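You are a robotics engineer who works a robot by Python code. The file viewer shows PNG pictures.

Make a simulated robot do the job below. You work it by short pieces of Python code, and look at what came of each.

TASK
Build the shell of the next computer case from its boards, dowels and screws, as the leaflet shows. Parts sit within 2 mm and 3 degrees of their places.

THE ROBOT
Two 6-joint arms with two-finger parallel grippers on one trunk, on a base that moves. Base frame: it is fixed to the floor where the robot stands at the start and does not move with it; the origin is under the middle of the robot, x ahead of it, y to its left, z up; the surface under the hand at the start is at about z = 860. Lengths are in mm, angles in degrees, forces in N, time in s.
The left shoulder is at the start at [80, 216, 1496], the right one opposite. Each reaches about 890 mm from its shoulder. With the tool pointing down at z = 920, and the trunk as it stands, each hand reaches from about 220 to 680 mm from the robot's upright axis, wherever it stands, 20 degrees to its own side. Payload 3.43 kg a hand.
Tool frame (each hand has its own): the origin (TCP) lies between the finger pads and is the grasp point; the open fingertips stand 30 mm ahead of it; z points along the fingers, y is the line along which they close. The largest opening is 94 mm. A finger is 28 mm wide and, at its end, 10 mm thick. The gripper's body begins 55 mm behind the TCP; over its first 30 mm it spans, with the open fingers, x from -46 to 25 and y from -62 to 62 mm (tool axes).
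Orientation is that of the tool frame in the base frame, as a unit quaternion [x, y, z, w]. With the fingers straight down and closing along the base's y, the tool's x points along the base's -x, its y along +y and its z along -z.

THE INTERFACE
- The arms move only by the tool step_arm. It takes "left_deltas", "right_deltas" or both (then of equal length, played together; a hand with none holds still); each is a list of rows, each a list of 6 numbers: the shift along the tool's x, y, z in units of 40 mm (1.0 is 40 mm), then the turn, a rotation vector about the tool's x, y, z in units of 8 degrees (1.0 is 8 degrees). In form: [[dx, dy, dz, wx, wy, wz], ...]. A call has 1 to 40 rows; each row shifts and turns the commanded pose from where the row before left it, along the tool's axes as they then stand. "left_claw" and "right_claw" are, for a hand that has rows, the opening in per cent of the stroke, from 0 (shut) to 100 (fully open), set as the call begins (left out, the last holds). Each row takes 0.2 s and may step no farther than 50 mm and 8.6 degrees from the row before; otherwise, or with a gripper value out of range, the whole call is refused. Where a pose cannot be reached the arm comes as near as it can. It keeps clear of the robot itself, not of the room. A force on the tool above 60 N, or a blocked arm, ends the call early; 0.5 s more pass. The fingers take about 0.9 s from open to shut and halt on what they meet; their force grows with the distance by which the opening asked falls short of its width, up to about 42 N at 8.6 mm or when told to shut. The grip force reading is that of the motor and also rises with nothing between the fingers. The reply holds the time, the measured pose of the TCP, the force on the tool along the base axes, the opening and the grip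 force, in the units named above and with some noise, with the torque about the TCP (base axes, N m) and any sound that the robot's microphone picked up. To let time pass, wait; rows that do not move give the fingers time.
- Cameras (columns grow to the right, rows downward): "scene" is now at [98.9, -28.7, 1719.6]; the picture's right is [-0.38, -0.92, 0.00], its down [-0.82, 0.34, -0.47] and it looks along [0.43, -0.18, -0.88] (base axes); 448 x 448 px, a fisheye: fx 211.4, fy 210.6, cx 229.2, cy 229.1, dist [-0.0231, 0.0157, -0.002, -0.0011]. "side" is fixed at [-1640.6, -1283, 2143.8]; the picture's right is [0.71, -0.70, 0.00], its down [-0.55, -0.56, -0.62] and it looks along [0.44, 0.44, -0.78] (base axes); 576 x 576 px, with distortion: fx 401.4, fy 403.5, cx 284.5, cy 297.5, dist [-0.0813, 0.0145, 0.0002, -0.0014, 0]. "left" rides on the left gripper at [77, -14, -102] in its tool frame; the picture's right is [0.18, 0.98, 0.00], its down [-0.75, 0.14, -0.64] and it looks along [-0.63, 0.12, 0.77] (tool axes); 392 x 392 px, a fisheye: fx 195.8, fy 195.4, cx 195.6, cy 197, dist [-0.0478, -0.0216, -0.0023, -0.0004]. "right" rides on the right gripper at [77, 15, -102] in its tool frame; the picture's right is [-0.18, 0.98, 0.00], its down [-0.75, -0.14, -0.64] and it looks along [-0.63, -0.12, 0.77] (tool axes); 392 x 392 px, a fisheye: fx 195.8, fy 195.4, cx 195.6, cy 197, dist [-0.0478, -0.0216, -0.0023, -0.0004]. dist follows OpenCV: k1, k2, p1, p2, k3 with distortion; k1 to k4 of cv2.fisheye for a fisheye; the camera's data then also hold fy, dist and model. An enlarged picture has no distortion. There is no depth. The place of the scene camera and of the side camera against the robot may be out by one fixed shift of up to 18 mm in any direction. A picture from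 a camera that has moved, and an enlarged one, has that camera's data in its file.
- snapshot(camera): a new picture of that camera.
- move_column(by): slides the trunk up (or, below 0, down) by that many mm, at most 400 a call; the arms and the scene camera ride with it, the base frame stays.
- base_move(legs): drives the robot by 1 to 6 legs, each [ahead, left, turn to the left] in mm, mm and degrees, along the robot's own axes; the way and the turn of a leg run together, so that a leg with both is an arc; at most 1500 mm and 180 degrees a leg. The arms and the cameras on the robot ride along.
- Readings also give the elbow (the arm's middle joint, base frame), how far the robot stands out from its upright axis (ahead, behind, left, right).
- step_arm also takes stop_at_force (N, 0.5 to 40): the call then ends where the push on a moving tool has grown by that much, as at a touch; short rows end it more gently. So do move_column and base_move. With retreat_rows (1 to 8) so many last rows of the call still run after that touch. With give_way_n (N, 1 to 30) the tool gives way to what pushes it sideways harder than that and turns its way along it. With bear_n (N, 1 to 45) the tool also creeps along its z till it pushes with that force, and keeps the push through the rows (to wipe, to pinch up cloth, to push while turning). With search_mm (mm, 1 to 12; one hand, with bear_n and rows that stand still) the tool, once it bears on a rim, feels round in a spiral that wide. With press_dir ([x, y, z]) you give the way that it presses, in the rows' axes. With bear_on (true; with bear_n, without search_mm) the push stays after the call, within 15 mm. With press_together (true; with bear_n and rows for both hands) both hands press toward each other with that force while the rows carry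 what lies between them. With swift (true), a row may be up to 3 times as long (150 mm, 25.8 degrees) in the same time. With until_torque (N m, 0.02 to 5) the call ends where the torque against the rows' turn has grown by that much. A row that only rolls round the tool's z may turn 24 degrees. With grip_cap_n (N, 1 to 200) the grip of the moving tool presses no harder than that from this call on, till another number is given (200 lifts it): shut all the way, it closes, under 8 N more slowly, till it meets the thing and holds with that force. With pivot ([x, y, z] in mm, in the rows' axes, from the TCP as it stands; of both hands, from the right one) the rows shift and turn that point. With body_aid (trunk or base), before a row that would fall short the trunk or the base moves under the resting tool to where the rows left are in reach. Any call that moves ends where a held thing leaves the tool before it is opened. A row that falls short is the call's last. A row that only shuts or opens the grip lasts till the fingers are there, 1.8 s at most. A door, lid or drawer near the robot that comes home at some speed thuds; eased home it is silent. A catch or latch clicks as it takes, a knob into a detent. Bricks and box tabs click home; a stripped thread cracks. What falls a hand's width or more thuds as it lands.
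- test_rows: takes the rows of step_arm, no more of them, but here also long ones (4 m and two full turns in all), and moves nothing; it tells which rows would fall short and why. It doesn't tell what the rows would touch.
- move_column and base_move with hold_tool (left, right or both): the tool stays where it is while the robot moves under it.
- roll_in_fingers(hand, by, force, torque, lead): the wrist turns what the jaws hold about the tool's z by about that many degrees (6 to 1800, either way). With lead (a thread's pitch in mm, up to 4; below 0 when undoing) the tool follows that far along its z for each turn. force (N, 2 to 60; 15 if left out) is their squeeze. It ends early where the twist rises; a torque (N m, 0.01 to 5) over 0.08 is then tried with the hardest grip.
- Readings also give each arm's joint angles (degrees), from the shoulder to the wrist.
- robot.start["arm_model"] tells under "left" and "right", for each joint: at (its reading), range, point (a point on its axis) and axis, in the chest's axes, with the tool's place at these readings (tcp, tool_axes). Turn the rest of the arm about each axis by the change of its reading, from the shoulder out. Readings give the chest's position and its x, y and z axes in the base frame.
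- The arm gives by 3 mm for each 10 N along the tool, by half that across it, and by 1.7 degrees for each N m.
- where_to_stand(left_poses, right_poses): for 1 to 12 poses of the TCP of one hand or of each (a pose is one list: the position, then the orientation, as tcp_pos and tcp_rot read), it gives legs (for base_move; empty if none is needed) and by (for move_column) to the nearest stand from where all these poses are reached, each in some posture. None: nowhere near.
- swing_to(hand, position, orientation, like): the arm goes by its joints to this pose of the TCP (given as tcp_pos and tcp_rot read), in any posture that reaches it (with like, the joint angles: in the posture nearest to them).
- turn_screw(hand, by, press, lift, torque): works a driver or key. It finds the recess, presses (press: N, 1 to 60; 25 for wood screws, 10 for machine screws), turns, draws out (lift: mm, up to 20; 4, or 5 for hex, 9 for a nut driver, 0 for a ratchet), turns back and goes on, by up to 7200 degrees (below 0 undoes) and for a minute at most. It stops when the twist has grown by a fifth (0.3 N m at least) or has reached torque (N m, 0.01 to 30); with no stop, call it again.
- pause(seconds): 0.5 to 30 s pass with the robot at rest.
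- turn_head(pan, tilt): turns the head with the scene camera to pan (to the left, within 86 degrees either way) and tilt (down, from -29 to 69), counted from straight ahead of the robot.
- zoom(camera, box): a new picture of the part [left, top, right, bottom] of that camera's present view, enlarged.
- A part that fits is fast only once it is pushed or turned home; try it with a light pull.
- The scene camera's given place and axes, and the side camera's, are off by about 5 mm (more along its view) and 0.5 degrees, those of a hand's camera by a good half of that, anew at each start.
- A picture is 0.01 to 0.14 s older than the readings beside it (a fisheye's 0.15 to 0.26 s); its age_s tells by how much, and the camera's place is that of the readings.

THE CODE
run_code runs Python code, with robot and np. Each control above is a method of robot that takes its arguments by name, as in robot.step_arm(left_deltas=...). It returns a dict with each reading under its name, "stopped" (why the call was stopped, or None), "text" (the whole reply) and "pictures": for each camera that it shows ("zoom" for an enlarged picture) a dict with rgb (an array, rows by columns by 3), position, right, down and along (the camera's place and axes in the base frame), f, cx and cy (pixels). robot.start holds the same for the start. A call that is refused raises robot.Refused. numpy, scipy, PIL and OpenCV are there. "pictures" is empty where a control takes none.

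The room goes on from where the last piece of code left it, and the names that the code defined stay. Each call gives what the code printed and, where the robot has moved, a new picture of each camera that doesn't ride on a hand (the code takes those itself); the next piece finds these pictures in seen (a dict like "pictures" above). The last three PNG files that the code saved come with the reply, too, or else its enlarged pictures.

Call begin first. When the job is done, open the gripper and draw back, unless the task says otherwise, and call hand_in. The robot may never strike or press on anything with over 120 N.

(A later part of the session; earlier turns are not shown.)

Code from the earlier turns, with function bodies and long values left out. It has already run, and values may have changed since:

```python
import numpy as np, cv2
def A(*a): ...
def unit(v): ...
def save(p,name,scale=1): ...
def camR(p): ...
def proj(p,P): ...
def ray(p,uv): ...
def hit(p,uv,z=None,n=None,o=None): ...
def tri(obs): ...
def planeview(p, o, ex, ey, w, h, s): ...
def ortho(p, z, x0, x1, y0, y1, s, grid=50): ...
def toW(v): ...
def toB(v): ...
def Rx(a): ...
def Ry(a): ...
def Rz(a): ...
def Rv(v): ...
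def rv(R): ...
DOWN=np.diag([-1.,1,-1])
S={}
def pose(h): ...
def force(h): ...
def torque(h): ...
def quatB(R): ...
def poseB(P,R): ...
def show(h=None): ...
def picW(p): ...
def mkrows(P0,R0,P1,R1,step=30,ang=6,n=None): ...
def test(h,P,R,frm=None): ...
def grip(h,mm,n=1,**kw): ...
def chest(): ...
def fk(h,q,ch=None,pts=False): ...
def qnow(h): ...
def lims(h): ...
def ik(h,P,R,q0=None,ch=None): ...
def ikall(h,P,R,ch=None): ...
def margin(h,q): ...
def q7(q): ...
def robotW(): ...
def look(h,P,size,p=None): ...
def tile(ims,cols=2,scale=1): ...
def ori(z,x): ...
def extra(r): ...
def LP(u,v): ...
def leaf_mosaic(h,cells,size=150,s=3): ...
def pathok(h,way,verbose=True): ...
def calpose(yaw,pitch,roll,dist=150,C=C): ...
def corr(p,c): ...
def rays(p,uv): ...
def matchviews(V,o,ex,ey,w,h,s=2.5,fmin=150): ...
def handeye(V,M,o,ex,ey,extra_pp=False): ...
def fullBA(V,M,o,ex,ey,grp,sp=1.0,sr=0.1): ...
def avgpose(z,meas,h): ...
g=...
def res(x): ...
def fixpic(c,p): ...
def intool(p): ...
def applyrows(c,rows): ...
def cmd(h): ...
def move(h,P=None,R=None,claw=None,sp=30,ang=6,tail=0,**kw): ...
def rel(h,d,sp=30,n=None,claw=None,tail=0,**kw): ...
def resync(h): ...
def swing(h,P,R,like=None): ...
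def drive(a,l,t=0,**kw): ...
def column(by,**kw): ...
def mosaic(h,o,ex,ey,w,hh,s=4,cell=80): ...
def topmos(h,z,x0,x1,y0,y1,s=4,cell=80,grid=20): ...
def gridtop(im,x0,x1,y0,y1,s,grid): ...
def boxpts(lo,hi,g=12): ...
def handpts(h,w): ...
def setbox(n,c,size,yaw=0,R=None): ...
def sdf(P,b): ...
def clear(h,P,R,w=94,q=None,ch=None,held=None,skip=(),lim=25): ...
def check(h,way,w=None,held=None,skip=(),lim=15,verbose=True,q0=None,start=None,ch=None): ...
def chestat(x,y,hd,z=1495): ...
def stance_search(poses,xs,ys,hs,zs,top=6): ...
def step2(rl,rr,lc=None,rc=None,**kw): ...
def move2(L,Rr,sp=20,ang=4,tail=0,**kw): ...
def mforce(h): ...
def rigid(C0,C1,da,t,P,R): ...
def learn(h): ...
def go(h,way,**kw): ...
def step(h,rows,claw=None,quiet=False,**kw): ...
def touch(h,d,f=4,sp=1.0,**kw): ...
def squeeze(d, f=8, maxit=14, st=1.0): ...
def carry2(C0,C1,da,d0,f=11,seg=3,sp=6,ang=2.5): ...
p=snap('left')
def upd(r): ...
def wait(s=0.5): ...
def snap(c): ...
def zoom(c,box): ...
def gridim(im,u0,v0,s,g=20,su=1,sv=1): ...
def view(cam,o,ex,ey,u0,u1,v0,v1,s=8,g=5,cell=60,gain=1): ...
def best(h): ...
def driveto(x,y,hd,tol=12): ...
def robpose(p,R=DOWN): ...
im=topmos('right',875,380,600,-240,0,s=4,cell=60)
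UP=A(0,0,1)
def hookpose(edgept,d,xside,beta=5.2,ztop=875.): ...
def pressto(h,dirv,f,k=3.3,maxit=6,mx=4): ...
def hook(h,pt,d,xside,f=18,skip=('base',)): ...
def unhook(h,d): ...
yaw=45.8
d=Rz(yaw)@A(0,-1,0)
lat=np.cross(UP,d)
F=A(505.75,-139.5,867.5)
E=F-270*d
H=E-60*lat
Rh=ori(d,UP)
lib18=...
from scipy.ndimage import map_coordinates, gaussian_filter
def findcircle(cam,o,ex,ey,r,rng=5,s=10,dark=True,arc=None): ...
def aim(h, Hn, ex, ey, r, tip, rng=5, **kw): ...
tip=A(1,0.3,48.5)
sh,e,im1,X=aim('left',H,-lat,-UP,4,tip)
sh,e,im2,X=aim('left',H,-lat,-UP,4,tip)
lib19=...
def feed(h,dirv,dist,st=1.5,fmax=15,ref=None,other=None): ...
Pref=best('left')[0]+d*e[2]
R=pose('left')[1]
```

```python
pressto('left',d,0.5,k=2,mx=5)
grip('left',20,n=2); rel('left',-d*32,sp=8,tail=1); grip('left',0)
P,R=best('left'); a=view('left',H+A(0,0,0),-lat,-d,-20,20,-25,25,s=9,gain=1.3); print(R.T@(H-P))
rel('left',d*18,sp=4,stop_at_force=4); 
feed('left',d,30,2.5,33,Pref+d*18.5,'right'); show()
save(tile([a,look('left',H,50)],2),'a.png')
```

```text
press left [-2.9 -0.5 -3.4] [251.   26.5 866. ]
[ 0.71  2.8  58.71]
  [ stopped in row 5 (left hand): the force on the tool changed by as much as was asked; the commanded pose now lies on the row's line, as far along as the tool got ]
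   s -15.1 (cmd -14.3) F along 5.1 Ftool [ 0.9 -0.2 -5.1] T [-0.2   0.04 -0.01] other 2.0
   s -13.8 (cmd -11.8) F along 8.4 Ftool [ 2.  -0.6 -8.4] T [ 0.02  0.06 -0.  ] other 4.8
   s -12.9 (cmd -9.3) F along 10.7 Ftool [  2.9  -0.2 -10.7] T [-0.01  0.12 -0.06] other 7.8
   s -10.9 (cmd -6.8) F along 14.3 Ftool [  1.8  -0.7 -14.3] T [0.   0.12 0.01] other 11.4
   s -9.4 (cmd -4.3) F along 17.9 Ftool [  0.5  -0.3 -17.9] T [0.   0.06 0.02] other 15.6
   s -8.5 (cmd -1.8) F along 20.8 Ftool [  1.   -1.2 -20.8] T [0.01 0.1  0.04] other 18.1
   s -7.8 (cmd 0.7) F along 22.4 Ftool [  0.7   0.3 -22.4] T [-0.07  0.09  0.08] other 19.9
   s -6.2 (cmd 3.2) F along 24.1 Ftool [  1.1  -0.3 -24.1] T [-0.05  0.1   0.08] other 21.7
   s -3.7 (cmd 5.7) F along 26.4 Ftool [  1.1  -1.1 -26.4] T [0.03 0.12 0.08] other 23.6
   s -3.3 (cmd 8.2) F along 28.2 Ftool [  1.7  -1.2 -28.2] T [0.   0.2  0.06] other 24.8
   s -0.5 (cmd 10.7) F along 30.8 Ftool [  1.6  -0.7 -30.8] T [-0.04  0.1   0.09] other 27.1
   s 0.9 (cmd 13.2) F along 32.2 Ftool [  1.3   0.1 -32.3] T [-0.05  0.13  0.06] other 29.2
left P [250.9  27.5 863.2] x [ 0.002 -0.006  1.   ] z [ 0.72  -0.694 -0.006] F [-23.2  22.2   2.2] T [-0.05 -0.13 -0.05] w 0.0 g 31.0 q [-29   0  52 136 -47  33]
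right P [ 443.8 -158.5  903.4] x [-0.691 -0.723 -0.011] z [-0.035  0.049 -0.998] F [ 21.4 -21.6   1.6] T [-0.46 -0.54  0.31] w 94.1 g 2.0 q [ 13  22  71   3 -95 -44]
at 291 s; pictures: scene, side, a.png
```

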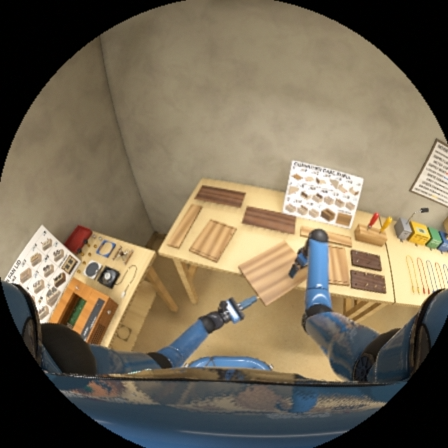

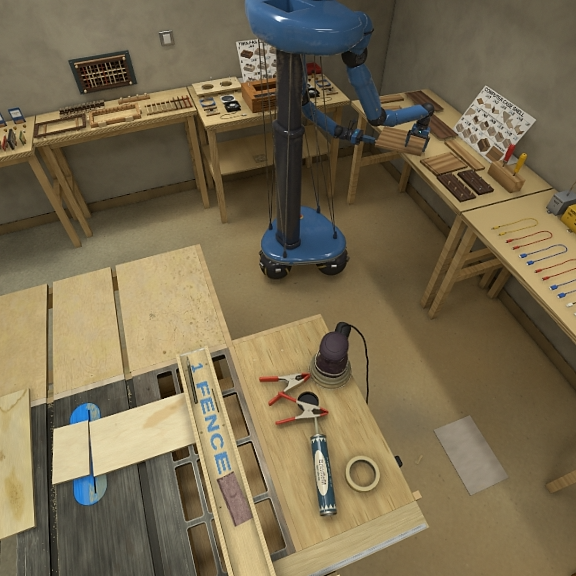

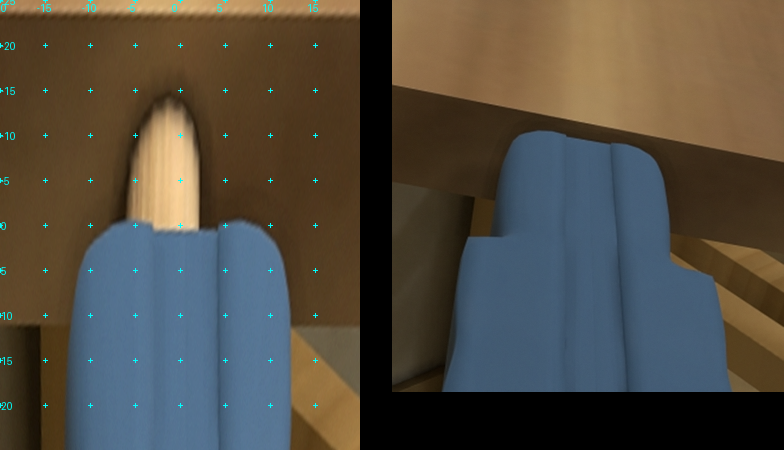

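```python
rel('left',-d*30,sp=3,tail=2); rel('left',-d*20+A(0,0,25),sp=8,tail=2); show()
go('left',[(H-d*45+A(0,0,60),ori(d-UP*1.0,d+UP))])
a=view('left',A(H[0],H[1],875),-lat,-d,-70,60,-25,25,s=7)
b=view('left',A(H[0],H[1],867.5),-lat,-d,-70,60,-25,25,s=7,gain=1.3)
save(tile([a,b],1),'a.png')
```

```text
left P [225.6  52.9 892.7] x [ 0.002 -0.005  1.   ] z [ 0.719 -0.695 -0.005] F [ 0.  -0.1  1.1] T [-0.02  0.04  0.  ] w 0.0 g 30.9 q [-24  -9  68 125 -46  44]
right P [ 435.9 -152.9  900.6] x [-0.692 -0.722  0.   ] z [-0.068  0.065 -0.996] F [ 1.4 -2.2  1.5] T [-0.05 -0.    0.  ] w 94.0 g 1.7 q [ 13  22  70   4 -96 -43]
  left path margin 26, end [-33.  -9. 102.  23. -54. 146.] {}
at 299 s; pictures: scene, side, a.png
```

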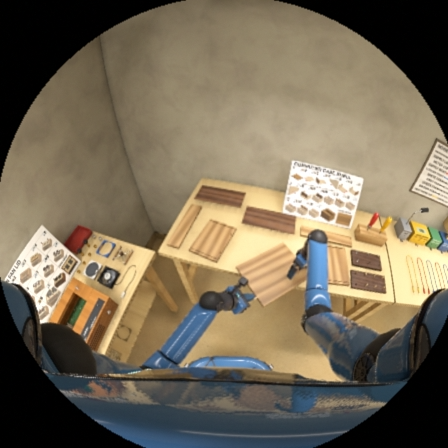

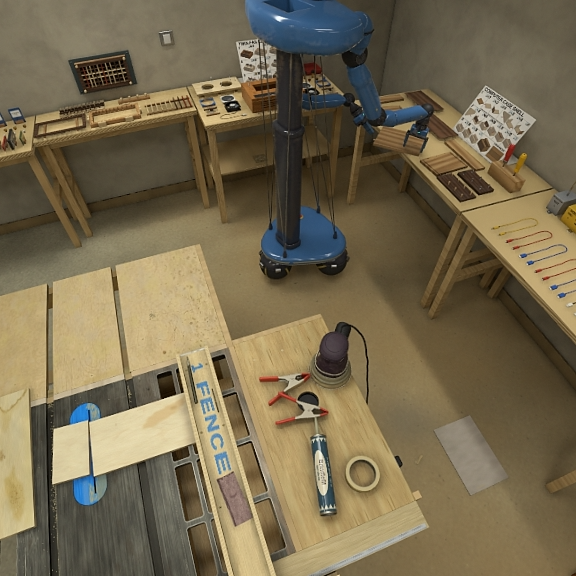

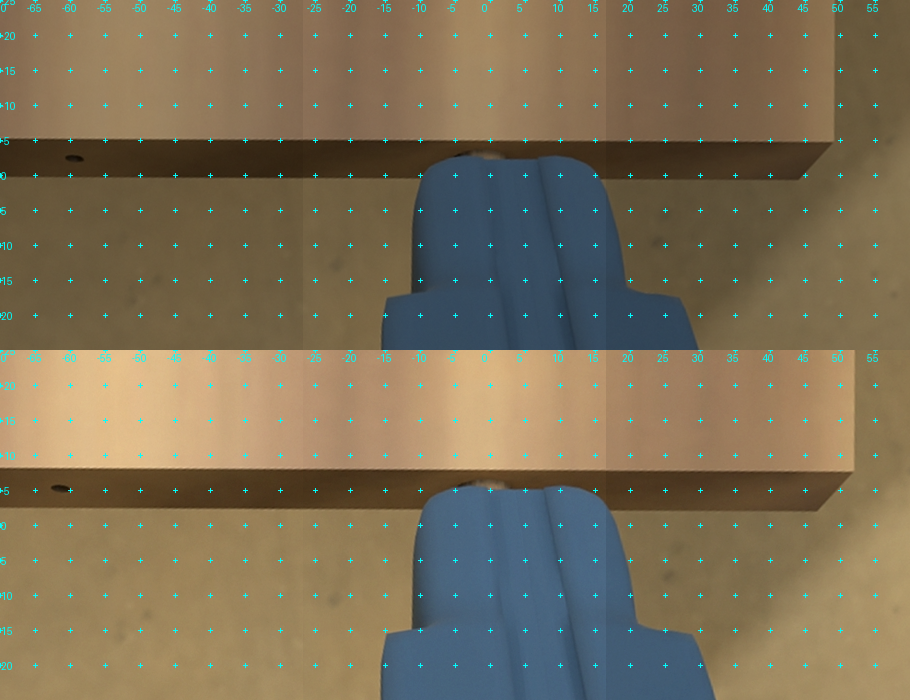

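```python
resync('right')
grip('left',70,n=2)
a=view('left',A(H[0],H[1],875),-lat,-d,-40,60,-15,20,s=9)
b=view('left',A(H[0],H[1],867.5),-lat,-d,-40,60,-15,20,s=9,gain=1.3)
save(tile([a,b],1),'a.png')
```

```text
at 301 s; pictures: scene, side, a.png
```

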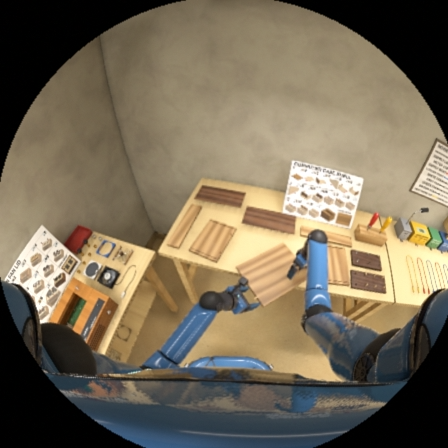

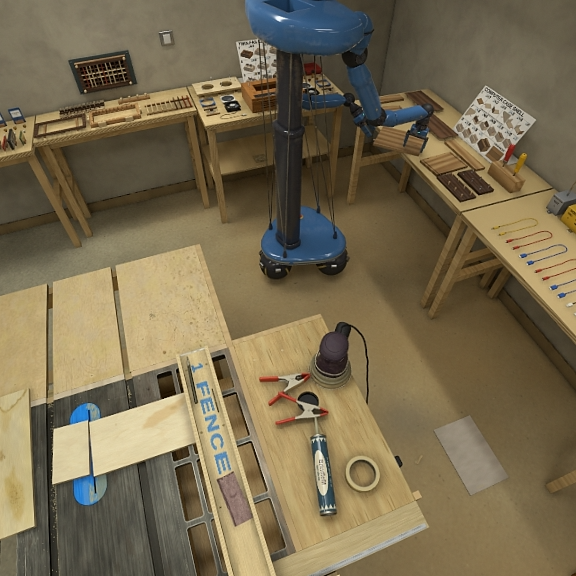

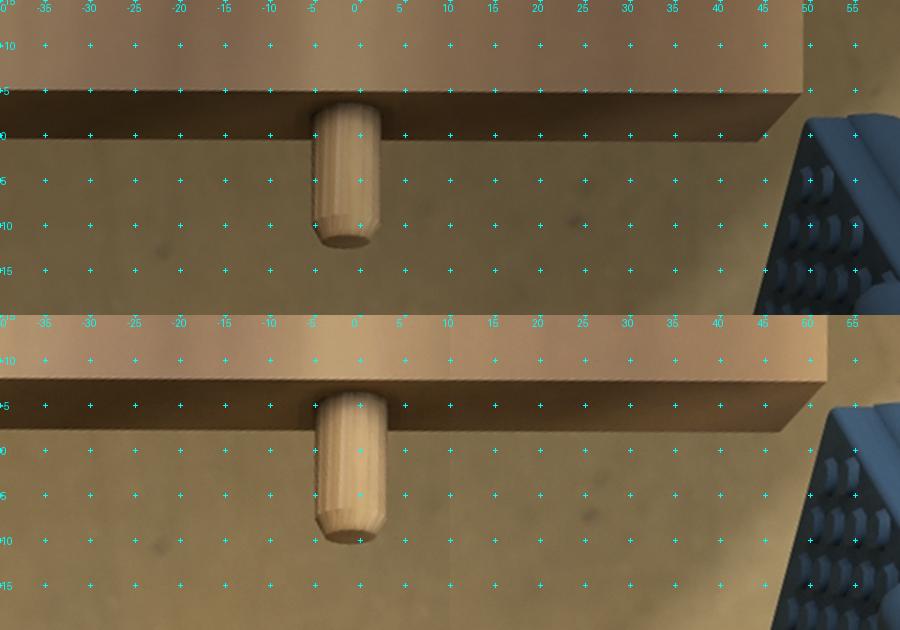

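```python
lib20 = r'''
def hook(h,pt,d,xside,f=18,skip=('base',),beta=6.8):
    P,R=hookpose(pt,d,xside,beta)
    go(h,[(P+5*d+A(0,0,25),R)],claw=100,skip=skip)
    go(h,[(P+4*d+A(0,0,2),R)],sp=6,skip=skip,stop_at_force=6)
    move(h,P-0.5*d+A(0,0,2),R,sp=1.5,tail=3); print('  at edge',mforce(h).round(1))
    pressto(h,-UP,f)
def both(h,dv,o,do,tail=3):
    m={h:(cmd(h)[0]+dv,cmd(h)[1]),o:(cmd(o)[0]+do,cmd(o)[1])}
    return move2(m['left'],m['right'],sp=4,tail=tail)
def feed2(h,o,d,dist,st=2.5,fmax=45,fz=15,ref=None,ko=2.6,kside=8):
    # h pushes along d; o backs the work and is steered against its own give
    d=unit(d); P0=pose(h)[0] if ref is None else ref; n=int(np.ceil(dist/st)); O0=pose(o)[0]; C0=cmd(o)[0]; log=[]
    if h+'_mean force' not in S: wait()
    for i in range(n):
        fo=mforce(o); f=mforce(h)
        do=-d*np.clip(max(0,fo@d)/ko+(cmd(o)[0]-C0)@d,-2,2.5)
        if fz is not None: do=do-UP*np.clip((fz-fo[2])/6,-1,1)
        side=f-d*(f@d); side=np.clip(side/kside,-0.4,0.4) if kside else 0*side
        r=both(h,d*dist/n+side,o,do); f=mforce(h); R=pose(h)[1]
        s=(pose(h)[0]-P0)@d; so=(pose(o)[0]-O0)@d
        print('   s %.1f other %.1f rel %.1f  F %.1f'%(s,so,s-so,-f@d),'Ftool',(R.T@f).round(1)[:2],'other F %.1f z %.1f'%(mforce(o)@d,mforce(o)[2]))
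        if r['stopped'] or -f@d>fmax: break
def ease2(h,o,d,fz=15):
    for i in range(10):
        f=-mforce(h)@d; fo=mforce(o)@d
        if f<1.5: break
        both(h,-d*min(5,f/2.8+0.3),o,d*np.clip(fo/2.6,0,5)*(f>8),tail=2)
    print('  eased',mforce(h).round(1),mforce(o).round(1))
'''
open('lib20.py','w').write(lib20); exec(lib20)
H=H+5*d+1.2*lat; F=F+5*d+1.2*lat; E=E+5*d+1.2*lat; C=F-135*d; setbox('base',C,[220,270,15],yaw)
unhook('right',d); hook('right',F-60*lat,d,-1)
go('left',[(H-d*65+A(0,0,15),Rh),(H-d*52,Rh)],claw=0,w=70)
grip('left',0); show('left')
feed2('left','right',d,45,2.5,44,ref=H-30*d); show()
```

```text
right path margin 15, end [  14.   23.   72.    5. -100.  -44.] {}
  right path margin 19, end [ 14.  23.  68.   5. -96. -44.] {'tips-table': 4.7}
  at edge [ 0.3 -0.4  0.2]
  press right [-0.7 -1.6 16.5] [ 437.6 -154.5  898.5]
  left path margin 32, end [-26.  -3.  56. 132. -48.  36.] {}
left P [239.2  38.2 867. ] x [-0.002 -0.004  1.   ] z [ 0.717 -0.697 -0.001] F [ 0.1  0.2 -0.5] T [-0.    0.01  0.01] w 0.2 g 29.1 q [-26  -3  56 132 -48  36]
   s -18.8 other -0.0 rel -18.8  F -0.0 Ftool [0.1 0.3] other F 1.4 z 16.2
   s -15.7 other -0.0 rel -15.7  F -0.1 Ftool [0.  0.1] other F 1.4 z 16.4
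   s -14.6 other 0.0 rel -14.6  F 2.4 Ftool [ 0.4 -1.2] other F 1.6 z 16.0
   s -14.4 other -0.1 rel -14.3  F 8.6 Ftool [ 2.2 -0.5] other F 2.8 z 15.1
   s -14.7 other -0.2 rel -14.5  F 12.9 Ftool [ 4.5 -0.5] other F 5.9 z 12.3
   s -14.1 other 0.1 rel -14.2  F 17.3 Ftool [ 3.8 -0.6] other F 8.4 z 13.0
   s -11.8 other 1.2 rel -13.1  F 21.0 Ftool [ 5.2 -2.6] other F 13.3 z 12.0
   s -11.7 other 1.1 rel -12.8  F 26.9 Ftool [ 5.6 -2.6] other F 18.7 z 14.6
   s -11.8 other 1.3 rel -13.2  F 32.8 Ftool [ 6.8 -3. ] other F 24.3 z 14.2
   s -10.1 other 1.0 rel -11.1  F 36.6 Ftool [ 7.8 -2.7] other F 29.3 z 15.1
   s -7.8 other 1.1 rel -8.9  F 38.3 Ftool [ 7.1 -5.9] other F 32.5 z 16.7
   s -5.9 other 0.7 rel -6.6  F 39.5 Ftool [ 4.6 -4.3] other F 37.9 z 13.6
   s -5.3 other 0.4 rel -5.8  F 43.5 Ftool [ 5.4 -5.1] other F 41.7 z 14.4
   s -3.6 other -0.1 rel -3.5  F 46.8 Ftool [ 3.6 -3.3] other F 45.7 z 14.7
left P [251.8  27.7 865.1] x [ 0.009 -0.004  1.   ] z [ 0.718 -0.696 -0.01 ] F [-31.2  35.5   4.6] T [-0.02  0.   -0.1 ] w 0.2 g 28.6 q [-28   0  53 134 -47  35]
right P [ 436.7 -155.2  902. ] x [-0.69  -0.724 -0.018] z [-0.047  0.07  -0.996] F [ 28.5 -35.   15.2] T [-0.02 -0.26  0.59] w 94.1 g 2.0 q [ 13  22  71   4 -95 -44]
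at 327 s; pictures: scene, side
```

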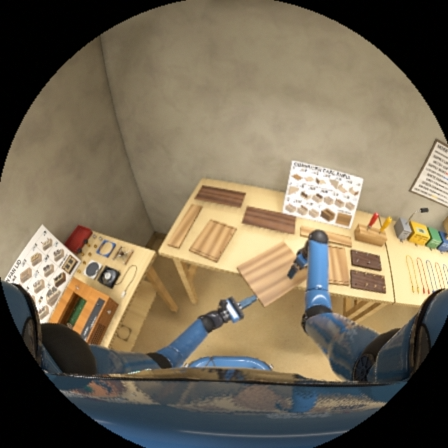

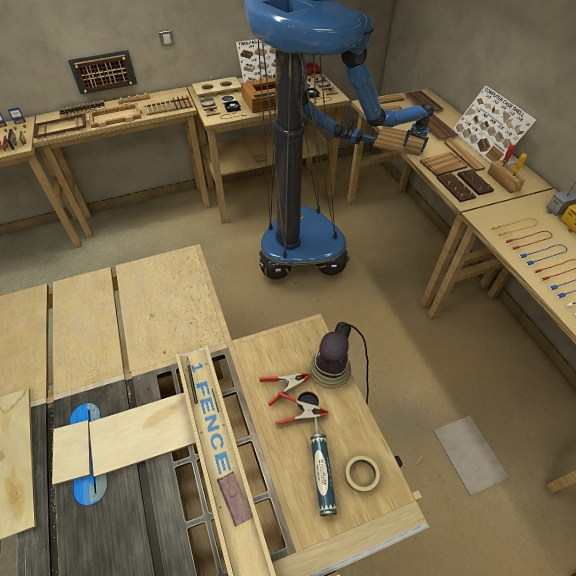

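```python
ease2('left','right',d)
rel('left',-d*20,sp=5)
go('left',[(H-d*45+A(0,0,60),ori(d-UP*1.0,d+UP))],claw=75)
a=view('left',A(H[0],H[1],875),-lat,-d,-80,60,-15,20,s=7)
b=view('left',A(H[0],H[1],867.5),-lat,-d,-80,60,-15,20,s=7,gain=1.3)
save(tile([a,b],1),'a.png'); show()
```

```text
eased [-0.2 -0.   0.3] [ 1.5 -0.3 16.8]
  left path margin 25, end [-33.  -8. 101.  23. -54. 147.] {}
left P [244.6  33.9 925.6] x [ 0.503 -0.493  0.71 ] z [ 0.509 -0.494 -0.704] F [-0.5 -0.  -0.6] T [0.04 0.01 0.02] w 70.9 g 0.0 q [-33  -7 101  23 -54 146]
right P [ 440.  -156.1  898.7] x [-0.698 -0.716 -0.004] z [-0.091  0.095 -0.991] F [ 2.1 -0.8 17.2] T [0.33 0.47 0.11] w 94.0 g 2.0 q [ 14  24  67   6 -96 -44]
at 336 s; pictures: scene, side, a.png
```

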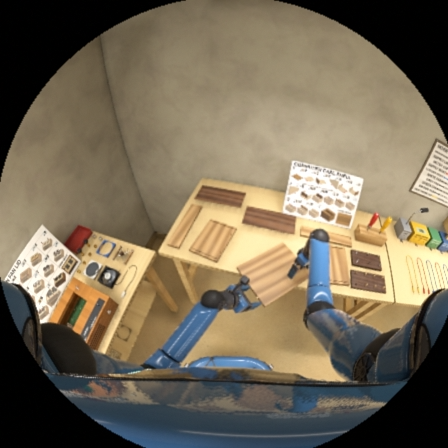

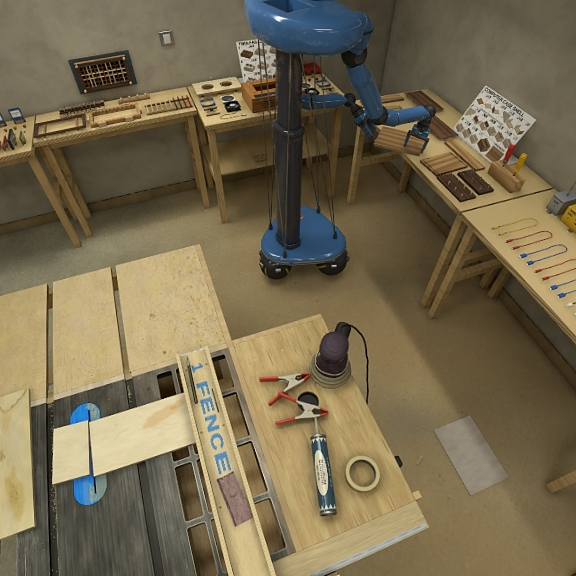

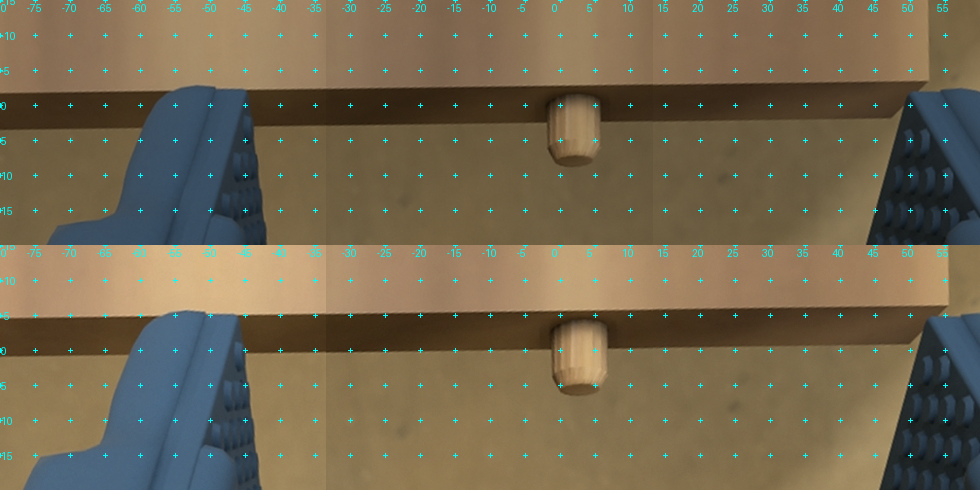

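```python
yaw=46.5; d=Rz(yaw)@A(0,-1,0); lat0=lat; lat=np.cross(UP,d)
H=H+2.7*Rz(45.8)@A(0,-1,0)-2.7*lat0; E=H+60*lat; H2=H+120*lat; F=E+270*d; C=E+135*d; setbox('base',C,[220,270,15],yaw); Rh=ori(d,UP)
go('left',[(H2-d*65+A(0,0,40),Rh),(H2-d*65+A(0,0,-40)-14*lat,Rh)],claw=0,w=20)
p=snap('left'); X,im,b=findcircle('left',H2,-lat,-UP,4,s=20); print(X,b,p['position']-X, (p['position']-X)@np.array([d,lat,UP]).T)
im=mosaic('left',X+8*lat+8*UP,-lat,-UP,16,16,40); g=im.astype(float); g=np.clip((g/np.percentile(g,80))**0.5*230,0,255).astype(np.uint8)
save(gridim(g,-8,-8,40,1),'a.png'); pH=p; XH=X
```

```text
path fails near [301. 121. 828.] [-10.  21.  13. 126. -67.  26.] 8.4
Traceback (most recent call last):
  File "code52", line 4, in <module>
    go('left',[(H2-d*65+A(0,0,40),Rh),(H2-d*65+A(0,0,-40)-14*lat,Rh)],claw=0,w=20)
    ~~^^^^^^^^^^^^^^^^^^^^^^^^^^^^^^^^^^^^^^^^^^^^^^^^^^^^^^^^^^^^^^^^^^^^^^^^^^^^
RuntimeError: path not clear
at 336 s; pictures: none, as the robot has not moved
```

```python
Rv_=ori(d,lat)
go('left',[(H2-d*70+A(0,0,40)-30*lat,Rh),(H2-d*65-36*lat+A(0,0,14),Rv_)],claw=0,w=20)
p=snap('left'); X,im,b=findcircle('left',H2,-lat,-UP,4,s=20); print(X,b,p['position']-X, (p['position']-X)@np.array([d,lat,UP]).T)
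im=mosaic('left',X+8*lat+8*UP,-lat,-UP,16,16,40); g=im.astype(float); g=np.clip((g/np.percentile(g,80))**0.7*230,0,255).astype(np.uint8)
save(gridim(g,-8,-8,40,1),'a.png'); pH=p; XH=X; show('left')
```

```text
left path margin 35, end [-12.   2.  53. 118. -56. 137.] {}
[357.29  86.18 867.6 ] (np.float64(0.27133018164493655), np.float64(0.19999999999998153), np.float64(-0.10000000000001741), 4) [-95.32 141.71  -0.73] [-166.69   37.18   -0.73]
left P [285.1 107.9 879.7] x [ 0.687  0.726 -0.001] z [ 0.726 -0.687  0.003] F [ 0.2 -0.6  0.1] T [ 0.   -0.01 -0.01] w 0.1 g 32.4 q [-12   2  53 118 -56 137]
at 342 s; pictures: scene, side, a.png
```

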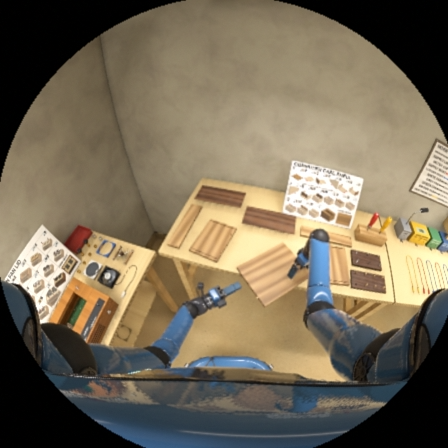

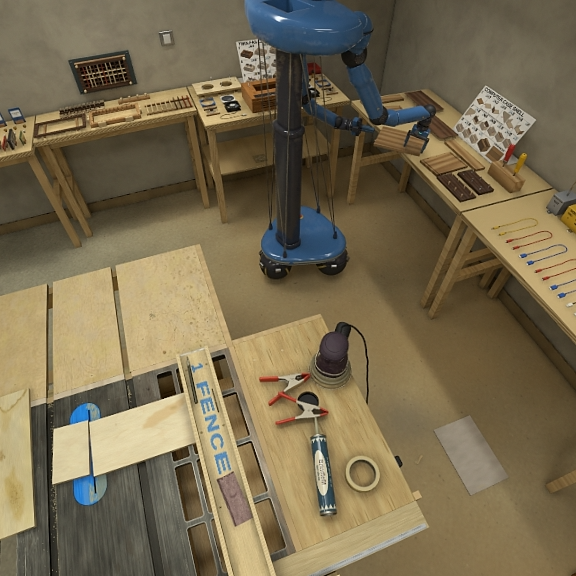

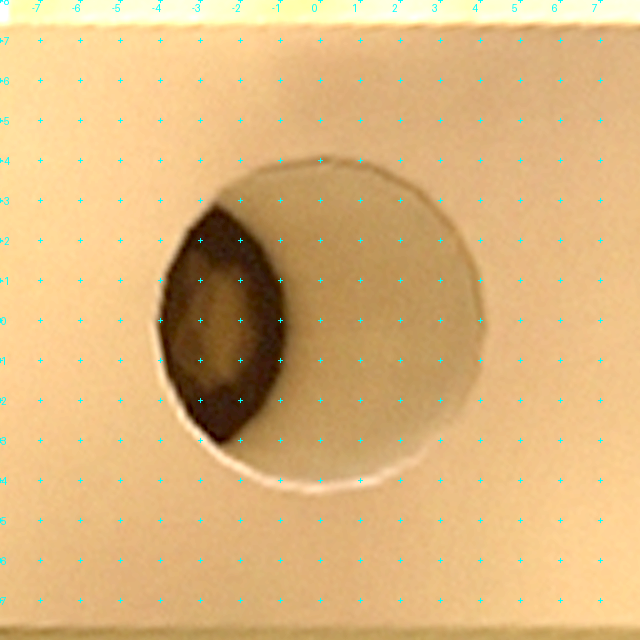

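```python
unhook('right',d)
go('left',[(A(270,130,930),ori(d-UP,d+UP)),robpose([430,150,945])],claw=25)
go('right',[robpose([400,-330,945])])
column(45); driveto(-50,-330,0)
lib21 = r'''
def pickpeg(h,xy,ztop,depth,R=DOWN,op=25,skip=('dowels','screws'),lift=50):
    go(h,[(A(xy[0],xy[1],ztop+65),R)],claw=op); 
    go(h,[(A(xy[0],xy[1],ztop+40),R)],skip=skip,sp=10)
    X,im,b=findcircle(h,A(xy[0],xy[1],ztop),A(0,-1,0),A(-1,0,0),3.8 if depth<9 else 2.8,rng=4,s=15,dark=False if depth<9 else None)
    P,Rr=best(h); print('  top at',X.round(1),'tool',(Rr.T@(X-P)).round(1),'score %.2f'%b[0])
    return X,P,im
def takepeg(h,X,P,depth,lift=50):
    rel(h,A(X[0]-P[0],X[1]-P[1],0),tail=1); rel(h,[0,0,X[2]+30-depth-P[2]],sp=5,stop_at_force=5,tail=1)
    grip(h,0,n=2); print('  closed',S[h+'_width'],force(h).round(1))
    rel(h,[0,0,8],sp=2,stop_at_force=15); rel(h,[0,0,lift-8],sp=8,tail=1); learn(h)
    P,R=best(h); return view(h,P,R[:,1],R[:,2],-12,12,30,75,s=9)
'''
open('lib21.py','w').write(lib21); exec(lib21)
X,P,im=pickpeg('left',(431.3,-510.7),892.5,12); save(im,'a.png',2)
```

```text
left path margin 7, end [ -11.    1.  107.   -0. -108.   11.] {}
  right path margin 7, end [  20.   -1.  109.   -0. -108.  -20.] {}
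  chest [-172.22   -0.16 1496.4 ] None 
  base [ -50.8 -328.2   -0.2]
  left path margin 8, end [-45.  38.  45.   0. -83.  45.] {}
  left path margin 33, end [-45.  41.  35.  -0. -76.  45.] {}
  top at [ 430.6 -511.9  892.5] tool [ 1.7 -1.3 38.9] score 0.19
at 366 s; pictures: scene, side, a.png
```

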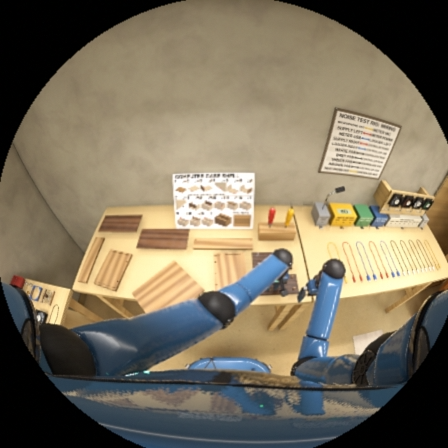

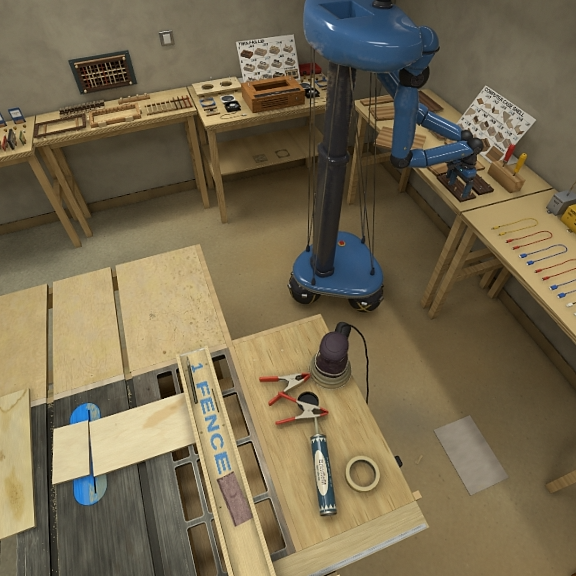

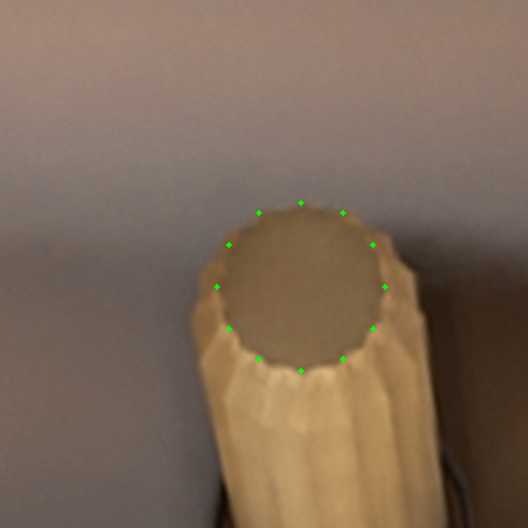

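```python
a=takepeg('left',X,P,12)
go('left',[robpose([430,150,985])])
driveto(-170,0,15); column(-45)
go('right',[(A(480,-100,960),Rz(45)@DOWN)],claw=100)
hook('right',F+60*lat,d,-1)
go('left',[(A(230,200,930),ori(d-UP,d+UP)),(H2-d*(48.5+22),Rh)],tail=2)
tip=A(1,0.3,48.5)
sh,e,im1,X=aim('left',H2,-lat,-UP,4,tip)
save(tile([a,im1,look('left',H2,50)],3),'a.png'); show()
```

```text
closed 5.9 [ 0.4 -0.4 -0.6]
  left path margin 9, end [ -11.    1.  106.    0. -106.   11.] {}
  base [-168.2  -11.5   14.7]
  chest [-167.67  -11.38 1453.  ] None 
  right path margin 8, end [  4.  28.  70.  -0. -99. -34.] {}
  right path margin 20, end [  4.  46.  32.   6. -82. -37.] {}
  right path margin 17, end [  4.  51.  19.   6. -74. -38.] {'tips-table': 4.7}
  at edge [ 0.3 -0.2  0.2]
  [ right hand out of reach, approached as far as the arm can: row 2 (row 2: the arm is stretched; short by 3.0 mm and 0.0 degrees) ]
  press right [ 4.2  1.1 15.4] [522.8 -70.6 897.5]
  left path margin 8, end [ -4.   8.  42. 115. -63.  45.] {}
  hole [357.   85.9 867.3] score 0.25 r 4.0 tool err [ 0.38  2.31 21.35]
left P [308.2 135.9 865.9] x [-0.    -0.001  1.   ] z [ 0.724 -0.69  -0.001] F [ 0.4  0.7 -0.8] T [ 0.03 -0.01  0.04] w 5.9 g 41.9 q [ -4   9  41 115 -64  44]
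right P [521.  -71.8 899. ] x [-0.693 -0.721 -0.005] z [-0.092  0.096 -0.991] F [ 3.9  1.1 15.8] T [ 0.49  0.59 -0.13] w 93.6 g 0.1 q [  4  54  12   7 -70 -38]
at 401 s; pictures: scene, side, a.png
```

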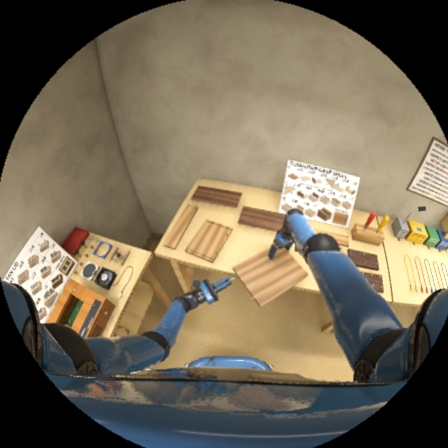

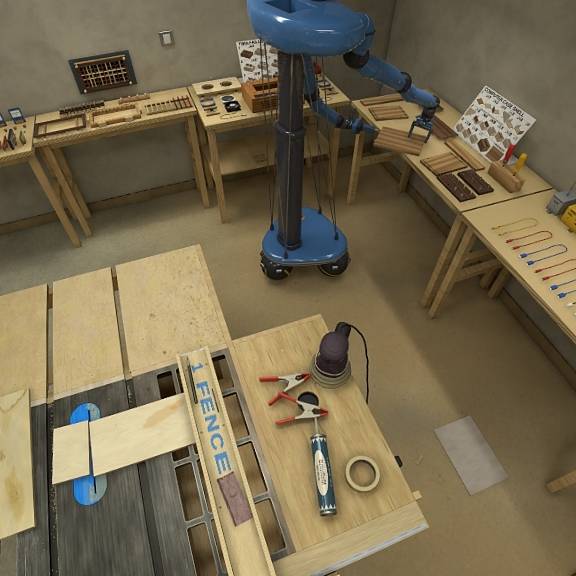

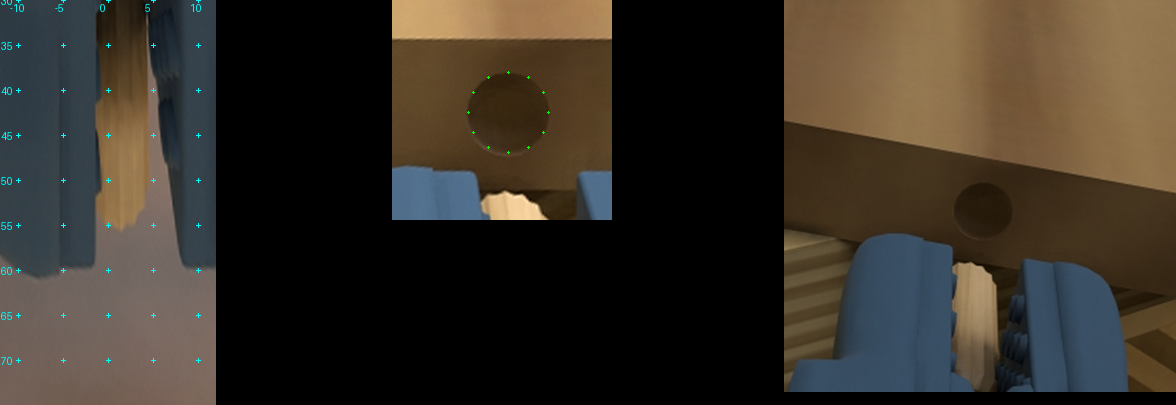

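```python
unhook('right',d); rel('left',-d*15,sp=8)
drive(60,0,hold_tool='both'); show()
hook('right',F+60*lat,d,-1)
go('left',[(H2-d*(48.5+22),Rh)],tail=2)
tip=A(-0.2,0.3,48.5)
sh,e,im1,X=aim('left',H2,-lat,-UP,4,tip)
rel('left',sh+d*(e[2]-16),sp=4,tail=1)
sh,e,im2,X=aim('left',H2,-lat,-UP,4,tip)
save(tile([im1,im2,look('left',H2,50)],3),'a.png'); show()
```

```text
base [-108.4    5.1   14.8] None 
left P [295.1 145.2 866.3] x [ 0.003 -0.     1.   ] z [ 0.725 -0.689 -0.002] F [-0.2  0.4 -0.2] T [ 0.01 -0.03  0.  ] w 5.9 g 42.3 q [ -2  -4  57 112 -64  48]
right P [522.7 -73.6 926.5] x [-0.692 -0.722 -0.004] z [-0.08   0.083 -0.993] F [-0.1 -0.8  0.3] T [ 0.03 -0.03 -0.01] w 93.8 g 0.1 q [  5  29  64   6 -96 -36]
  right path margin 20, end [  5.  30.  62.   5. -95. -36.] {}
  right path margin 23, end [  5.  30.  58.   5. -92. -36.] {'tips-table': 4.7}
  at edge [ 0.3 -0.6  0. ]
  press right [-1.9 -1.3 16.4] [522.5 -67.7 898.2]
  left path margin 50, end [ -5.  -3.  56. 114. -61.  47.] {}
  hole [356.8  85.7 867.5] score 0.23 r 4.0 tool err [ 1.04  1.63 22.47]
  hole [357.8  86.7 867.6] score 0.22 r 4.0 tool err [ 0.06  0.28 15.17]
left P [311.7 131.3 867.1] x [-0.001  0.     1.   ] z [ 0.725 -0.689  0.001] F [ 0.4  0.2 -0.1] T [-0.01 -0.02  0.  ] w 5.9 g 42.3 q [ -6  -2  55 115 -61  46]
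right P [522.6 -67.6 898.1] x [-0.684 -0.729 -0.001] z [-0.1    0.095 -0.99 ] F [-2.1 -1.1 15.3] T [0.49 0.62 0.04] w 94.0 g 1.1 q [  5  30  56   6 -91 -36]
at 418 s; pictures: scene, side, a.png
```

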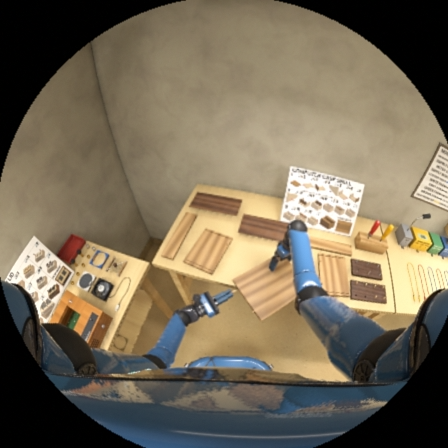

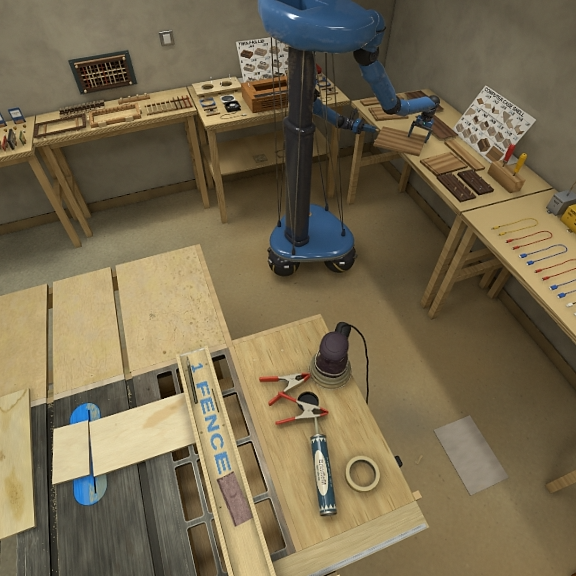

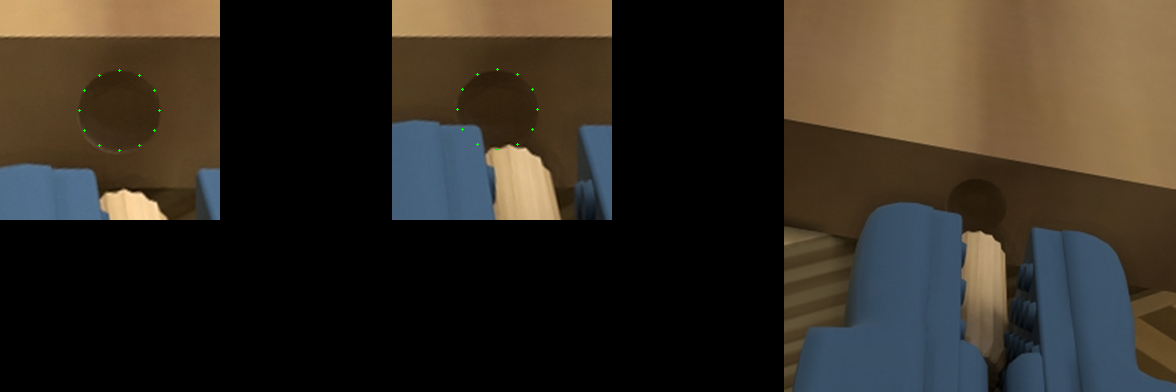

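```python
Pref=best('left')[0]+d*e[2]
rel('left',sh*0.7+d*(e[2]-2),sp=4,tail=1)
feed2('left','right',d,20,2.0,21,ref=Pref)
save(look('left',H2,50),'a.png')
```

```text
s -1.1 other 0.0 rel -1.1  F 0.3 Ftool [0.3 0.2] other F -0.3 z 14.2
   s 1.7 other -0.1 rel 1.8  F 1.3 Ftool [1.8 1.2] other F 0.5 z 14.1
   s 1.4 other -0.1 rel 1.5  F 3.8 Ftool [-0.6 -0.4] other F 1.6 z 15.8
   s 1.9 other -0.2 rel 2.1  F 6.8 Ftool [-0.2 -0.6] other F 3.0 z 15.0
   s 2.9 other -0.3 rel 3.2  F 9.0 Ftool [0.4 1. ] other F 4.4 z 14.6
   s 5.5 other -0.3 rel 5.8  F 12.6 Ftool [1.4 1.3] other F 6.3 z 13.9
   s 7.2 other -0.4 rel 7.6  F 11.3 Ftool [-3.4 -0.8] other F 5.5 z 17.1
   s 11.1 other -0.3 rel 11.4  F 9.9 Ftool [-1.6  0.1] other F 4.8 z 14.8
   s 12.4 other -0.2 rel 12.6  F 10.1 Ftool [-1.7 -0.9] other F 4.8 z 14.6
   s 14.1 other -0.5 rel 14.5  F 10.4 Ftool [-1.  -2.1] other F 4.0 z 14.9
at 429 s; pictures: scene, side, a.png
```

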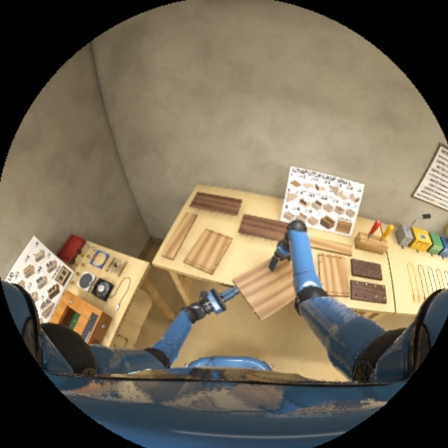

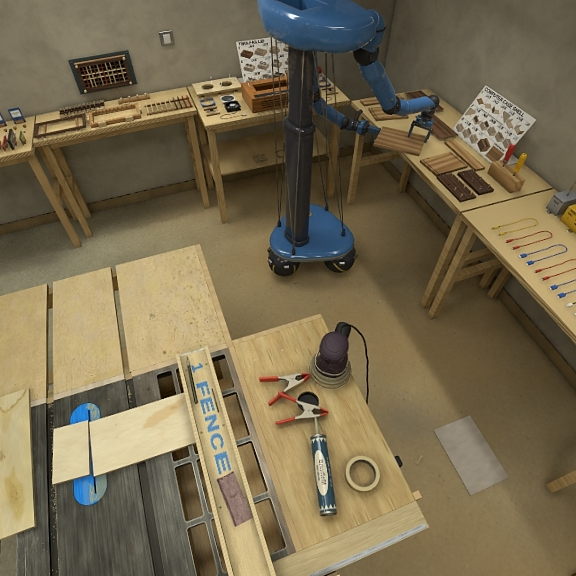

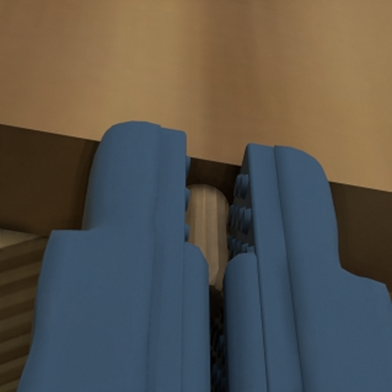

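```python
ease2('left','right',d)
grip('left',13,n=2); rel('left',-d*20,sp=6,tail=1); grip('left',0)
feed2('left','right',d,45,2.5,45,ref=Pref+18.5*d)
ease2('left','right',d)
rel('left',-d*22,sp=5)
go('left',[(E-d*45+A(0,0,70)+15*lat,ori(d-UP*1.0,d+UP))],claw=100,w=30)
b=view('left',A(E[0],E[1],867.5),-lat,-d,-120,120,-15,20,s=5,gain=1.3)
save(b,'a.png'); show()
```

```text
eased [-0.1  0.2 -5.2] [-0.5 -0.5 16.3]
   s -23.0 other 0.0 rel -23.0  F 3.8 Ftool [-0.7 -0.6] other F 1.7 z 15.4
   s -22.8 other -0.1 rel -22.7  F 10.5 Ftool [1.  0.8] other F 3.2 z 12.9
   s -22.4 other -0.0 rel -22.3  F 15.2 Ftool [2.4 0.1] other F 6.5 z 13.5
   s -21.5 other 0.2 rel -21.7  F 16.3 Ftool [ 0.9 -0.2] other F 8.2 z 13.8
   s -20.5 other 0.3 rel -20.7  F 19.7 Ftool [ 1.6 -1.1] other F 11.3 z 14.9
   s -18.3 other 1.0 rel -19.3  F 22.4 Ftool [-0.4 -1.3] other F 14.9 z 15.6
   s -16.7 other 1.0 rel -17.8  F 25.3 Ftool [ 0.1 -2.5] other F 19.7 z 15.5
   s -14.3 other 1.0 rel -15.3  F 29.2 Ftool [-0.6 -0.5] other F 24.9 z 12.8
   s -13.5 other 1.0 rel -14.5  F 32.7 Ftool [1.6 0.1] other F 29.4 z 11.3
   s -11.8 other 0.9 rel -12.7  F 36.3 Ftool [-1.3 -2. ] other F 33.5 z 15.3
   s -11.4 other 0.9 rel -12.3  F 38.2 Ftool [ 2.3 -0.6] other F 36.3 z 14.3
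   s -9.1 other 0.9 rel -10.0  F 41.6 Ftool [ 3.6 -1.1] other F 40.0 z 13.1
   s -8.8 other 0.8 rel -9.6  F 44.8 Ftool [ 4.3 -0.1] other F 43.5 z 12.2
   s -6.7 other 1.6 rel -8.3  F 47.0 Ftool [ 4.4 -0.6] other F 45.3 z 14.0
  [ stopped in row 4 (left hand): the force on the tool passed its limit at 79 N (the readings are from after the stop); the commanded pose is now the measured one | stops so far: 1, the hardest at 79 N | stopped in row 4 (left hand): the force on the tool passed its limit at 79 N (the readings are from after the stop); the commanded pose is now the measured one ]
  [ None | stops so far: 1, the hardest at 79 N ]
  eased [-0.1  0.   0.2] [-0.6  1.   3.4]
  [ stops so far: 1, the hardest at 79 N ]
  left path margin 32, end [-25. -12. 107.  27. -58. 140.] {}
  [ stops so far: 1, the hardest at 79 N ]
left P [293.4  85.2 938.4] x [ 0.517 -0.487  0.704] z [ 0.507 -0.488 -0.71 ] F [-0.5  0.1  0.1] T [-0.    0.01 -0.01] w 93.9 g 0.2 q [-25 -12 108  27 -59 140]
right P [526.2 -71.9 899.6] x [-0.69  -0.723 -0.003] z [-0.077  0.078 -0.994] F [-0.5  1.2  3.9] T [ 0.11  0.16 -0.07] w 93.8 g 0.8 q [  4  30  57   5 -91 -36]
at 454 s; hardest force stop 79 N; pictures: scene, side, a.png
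```

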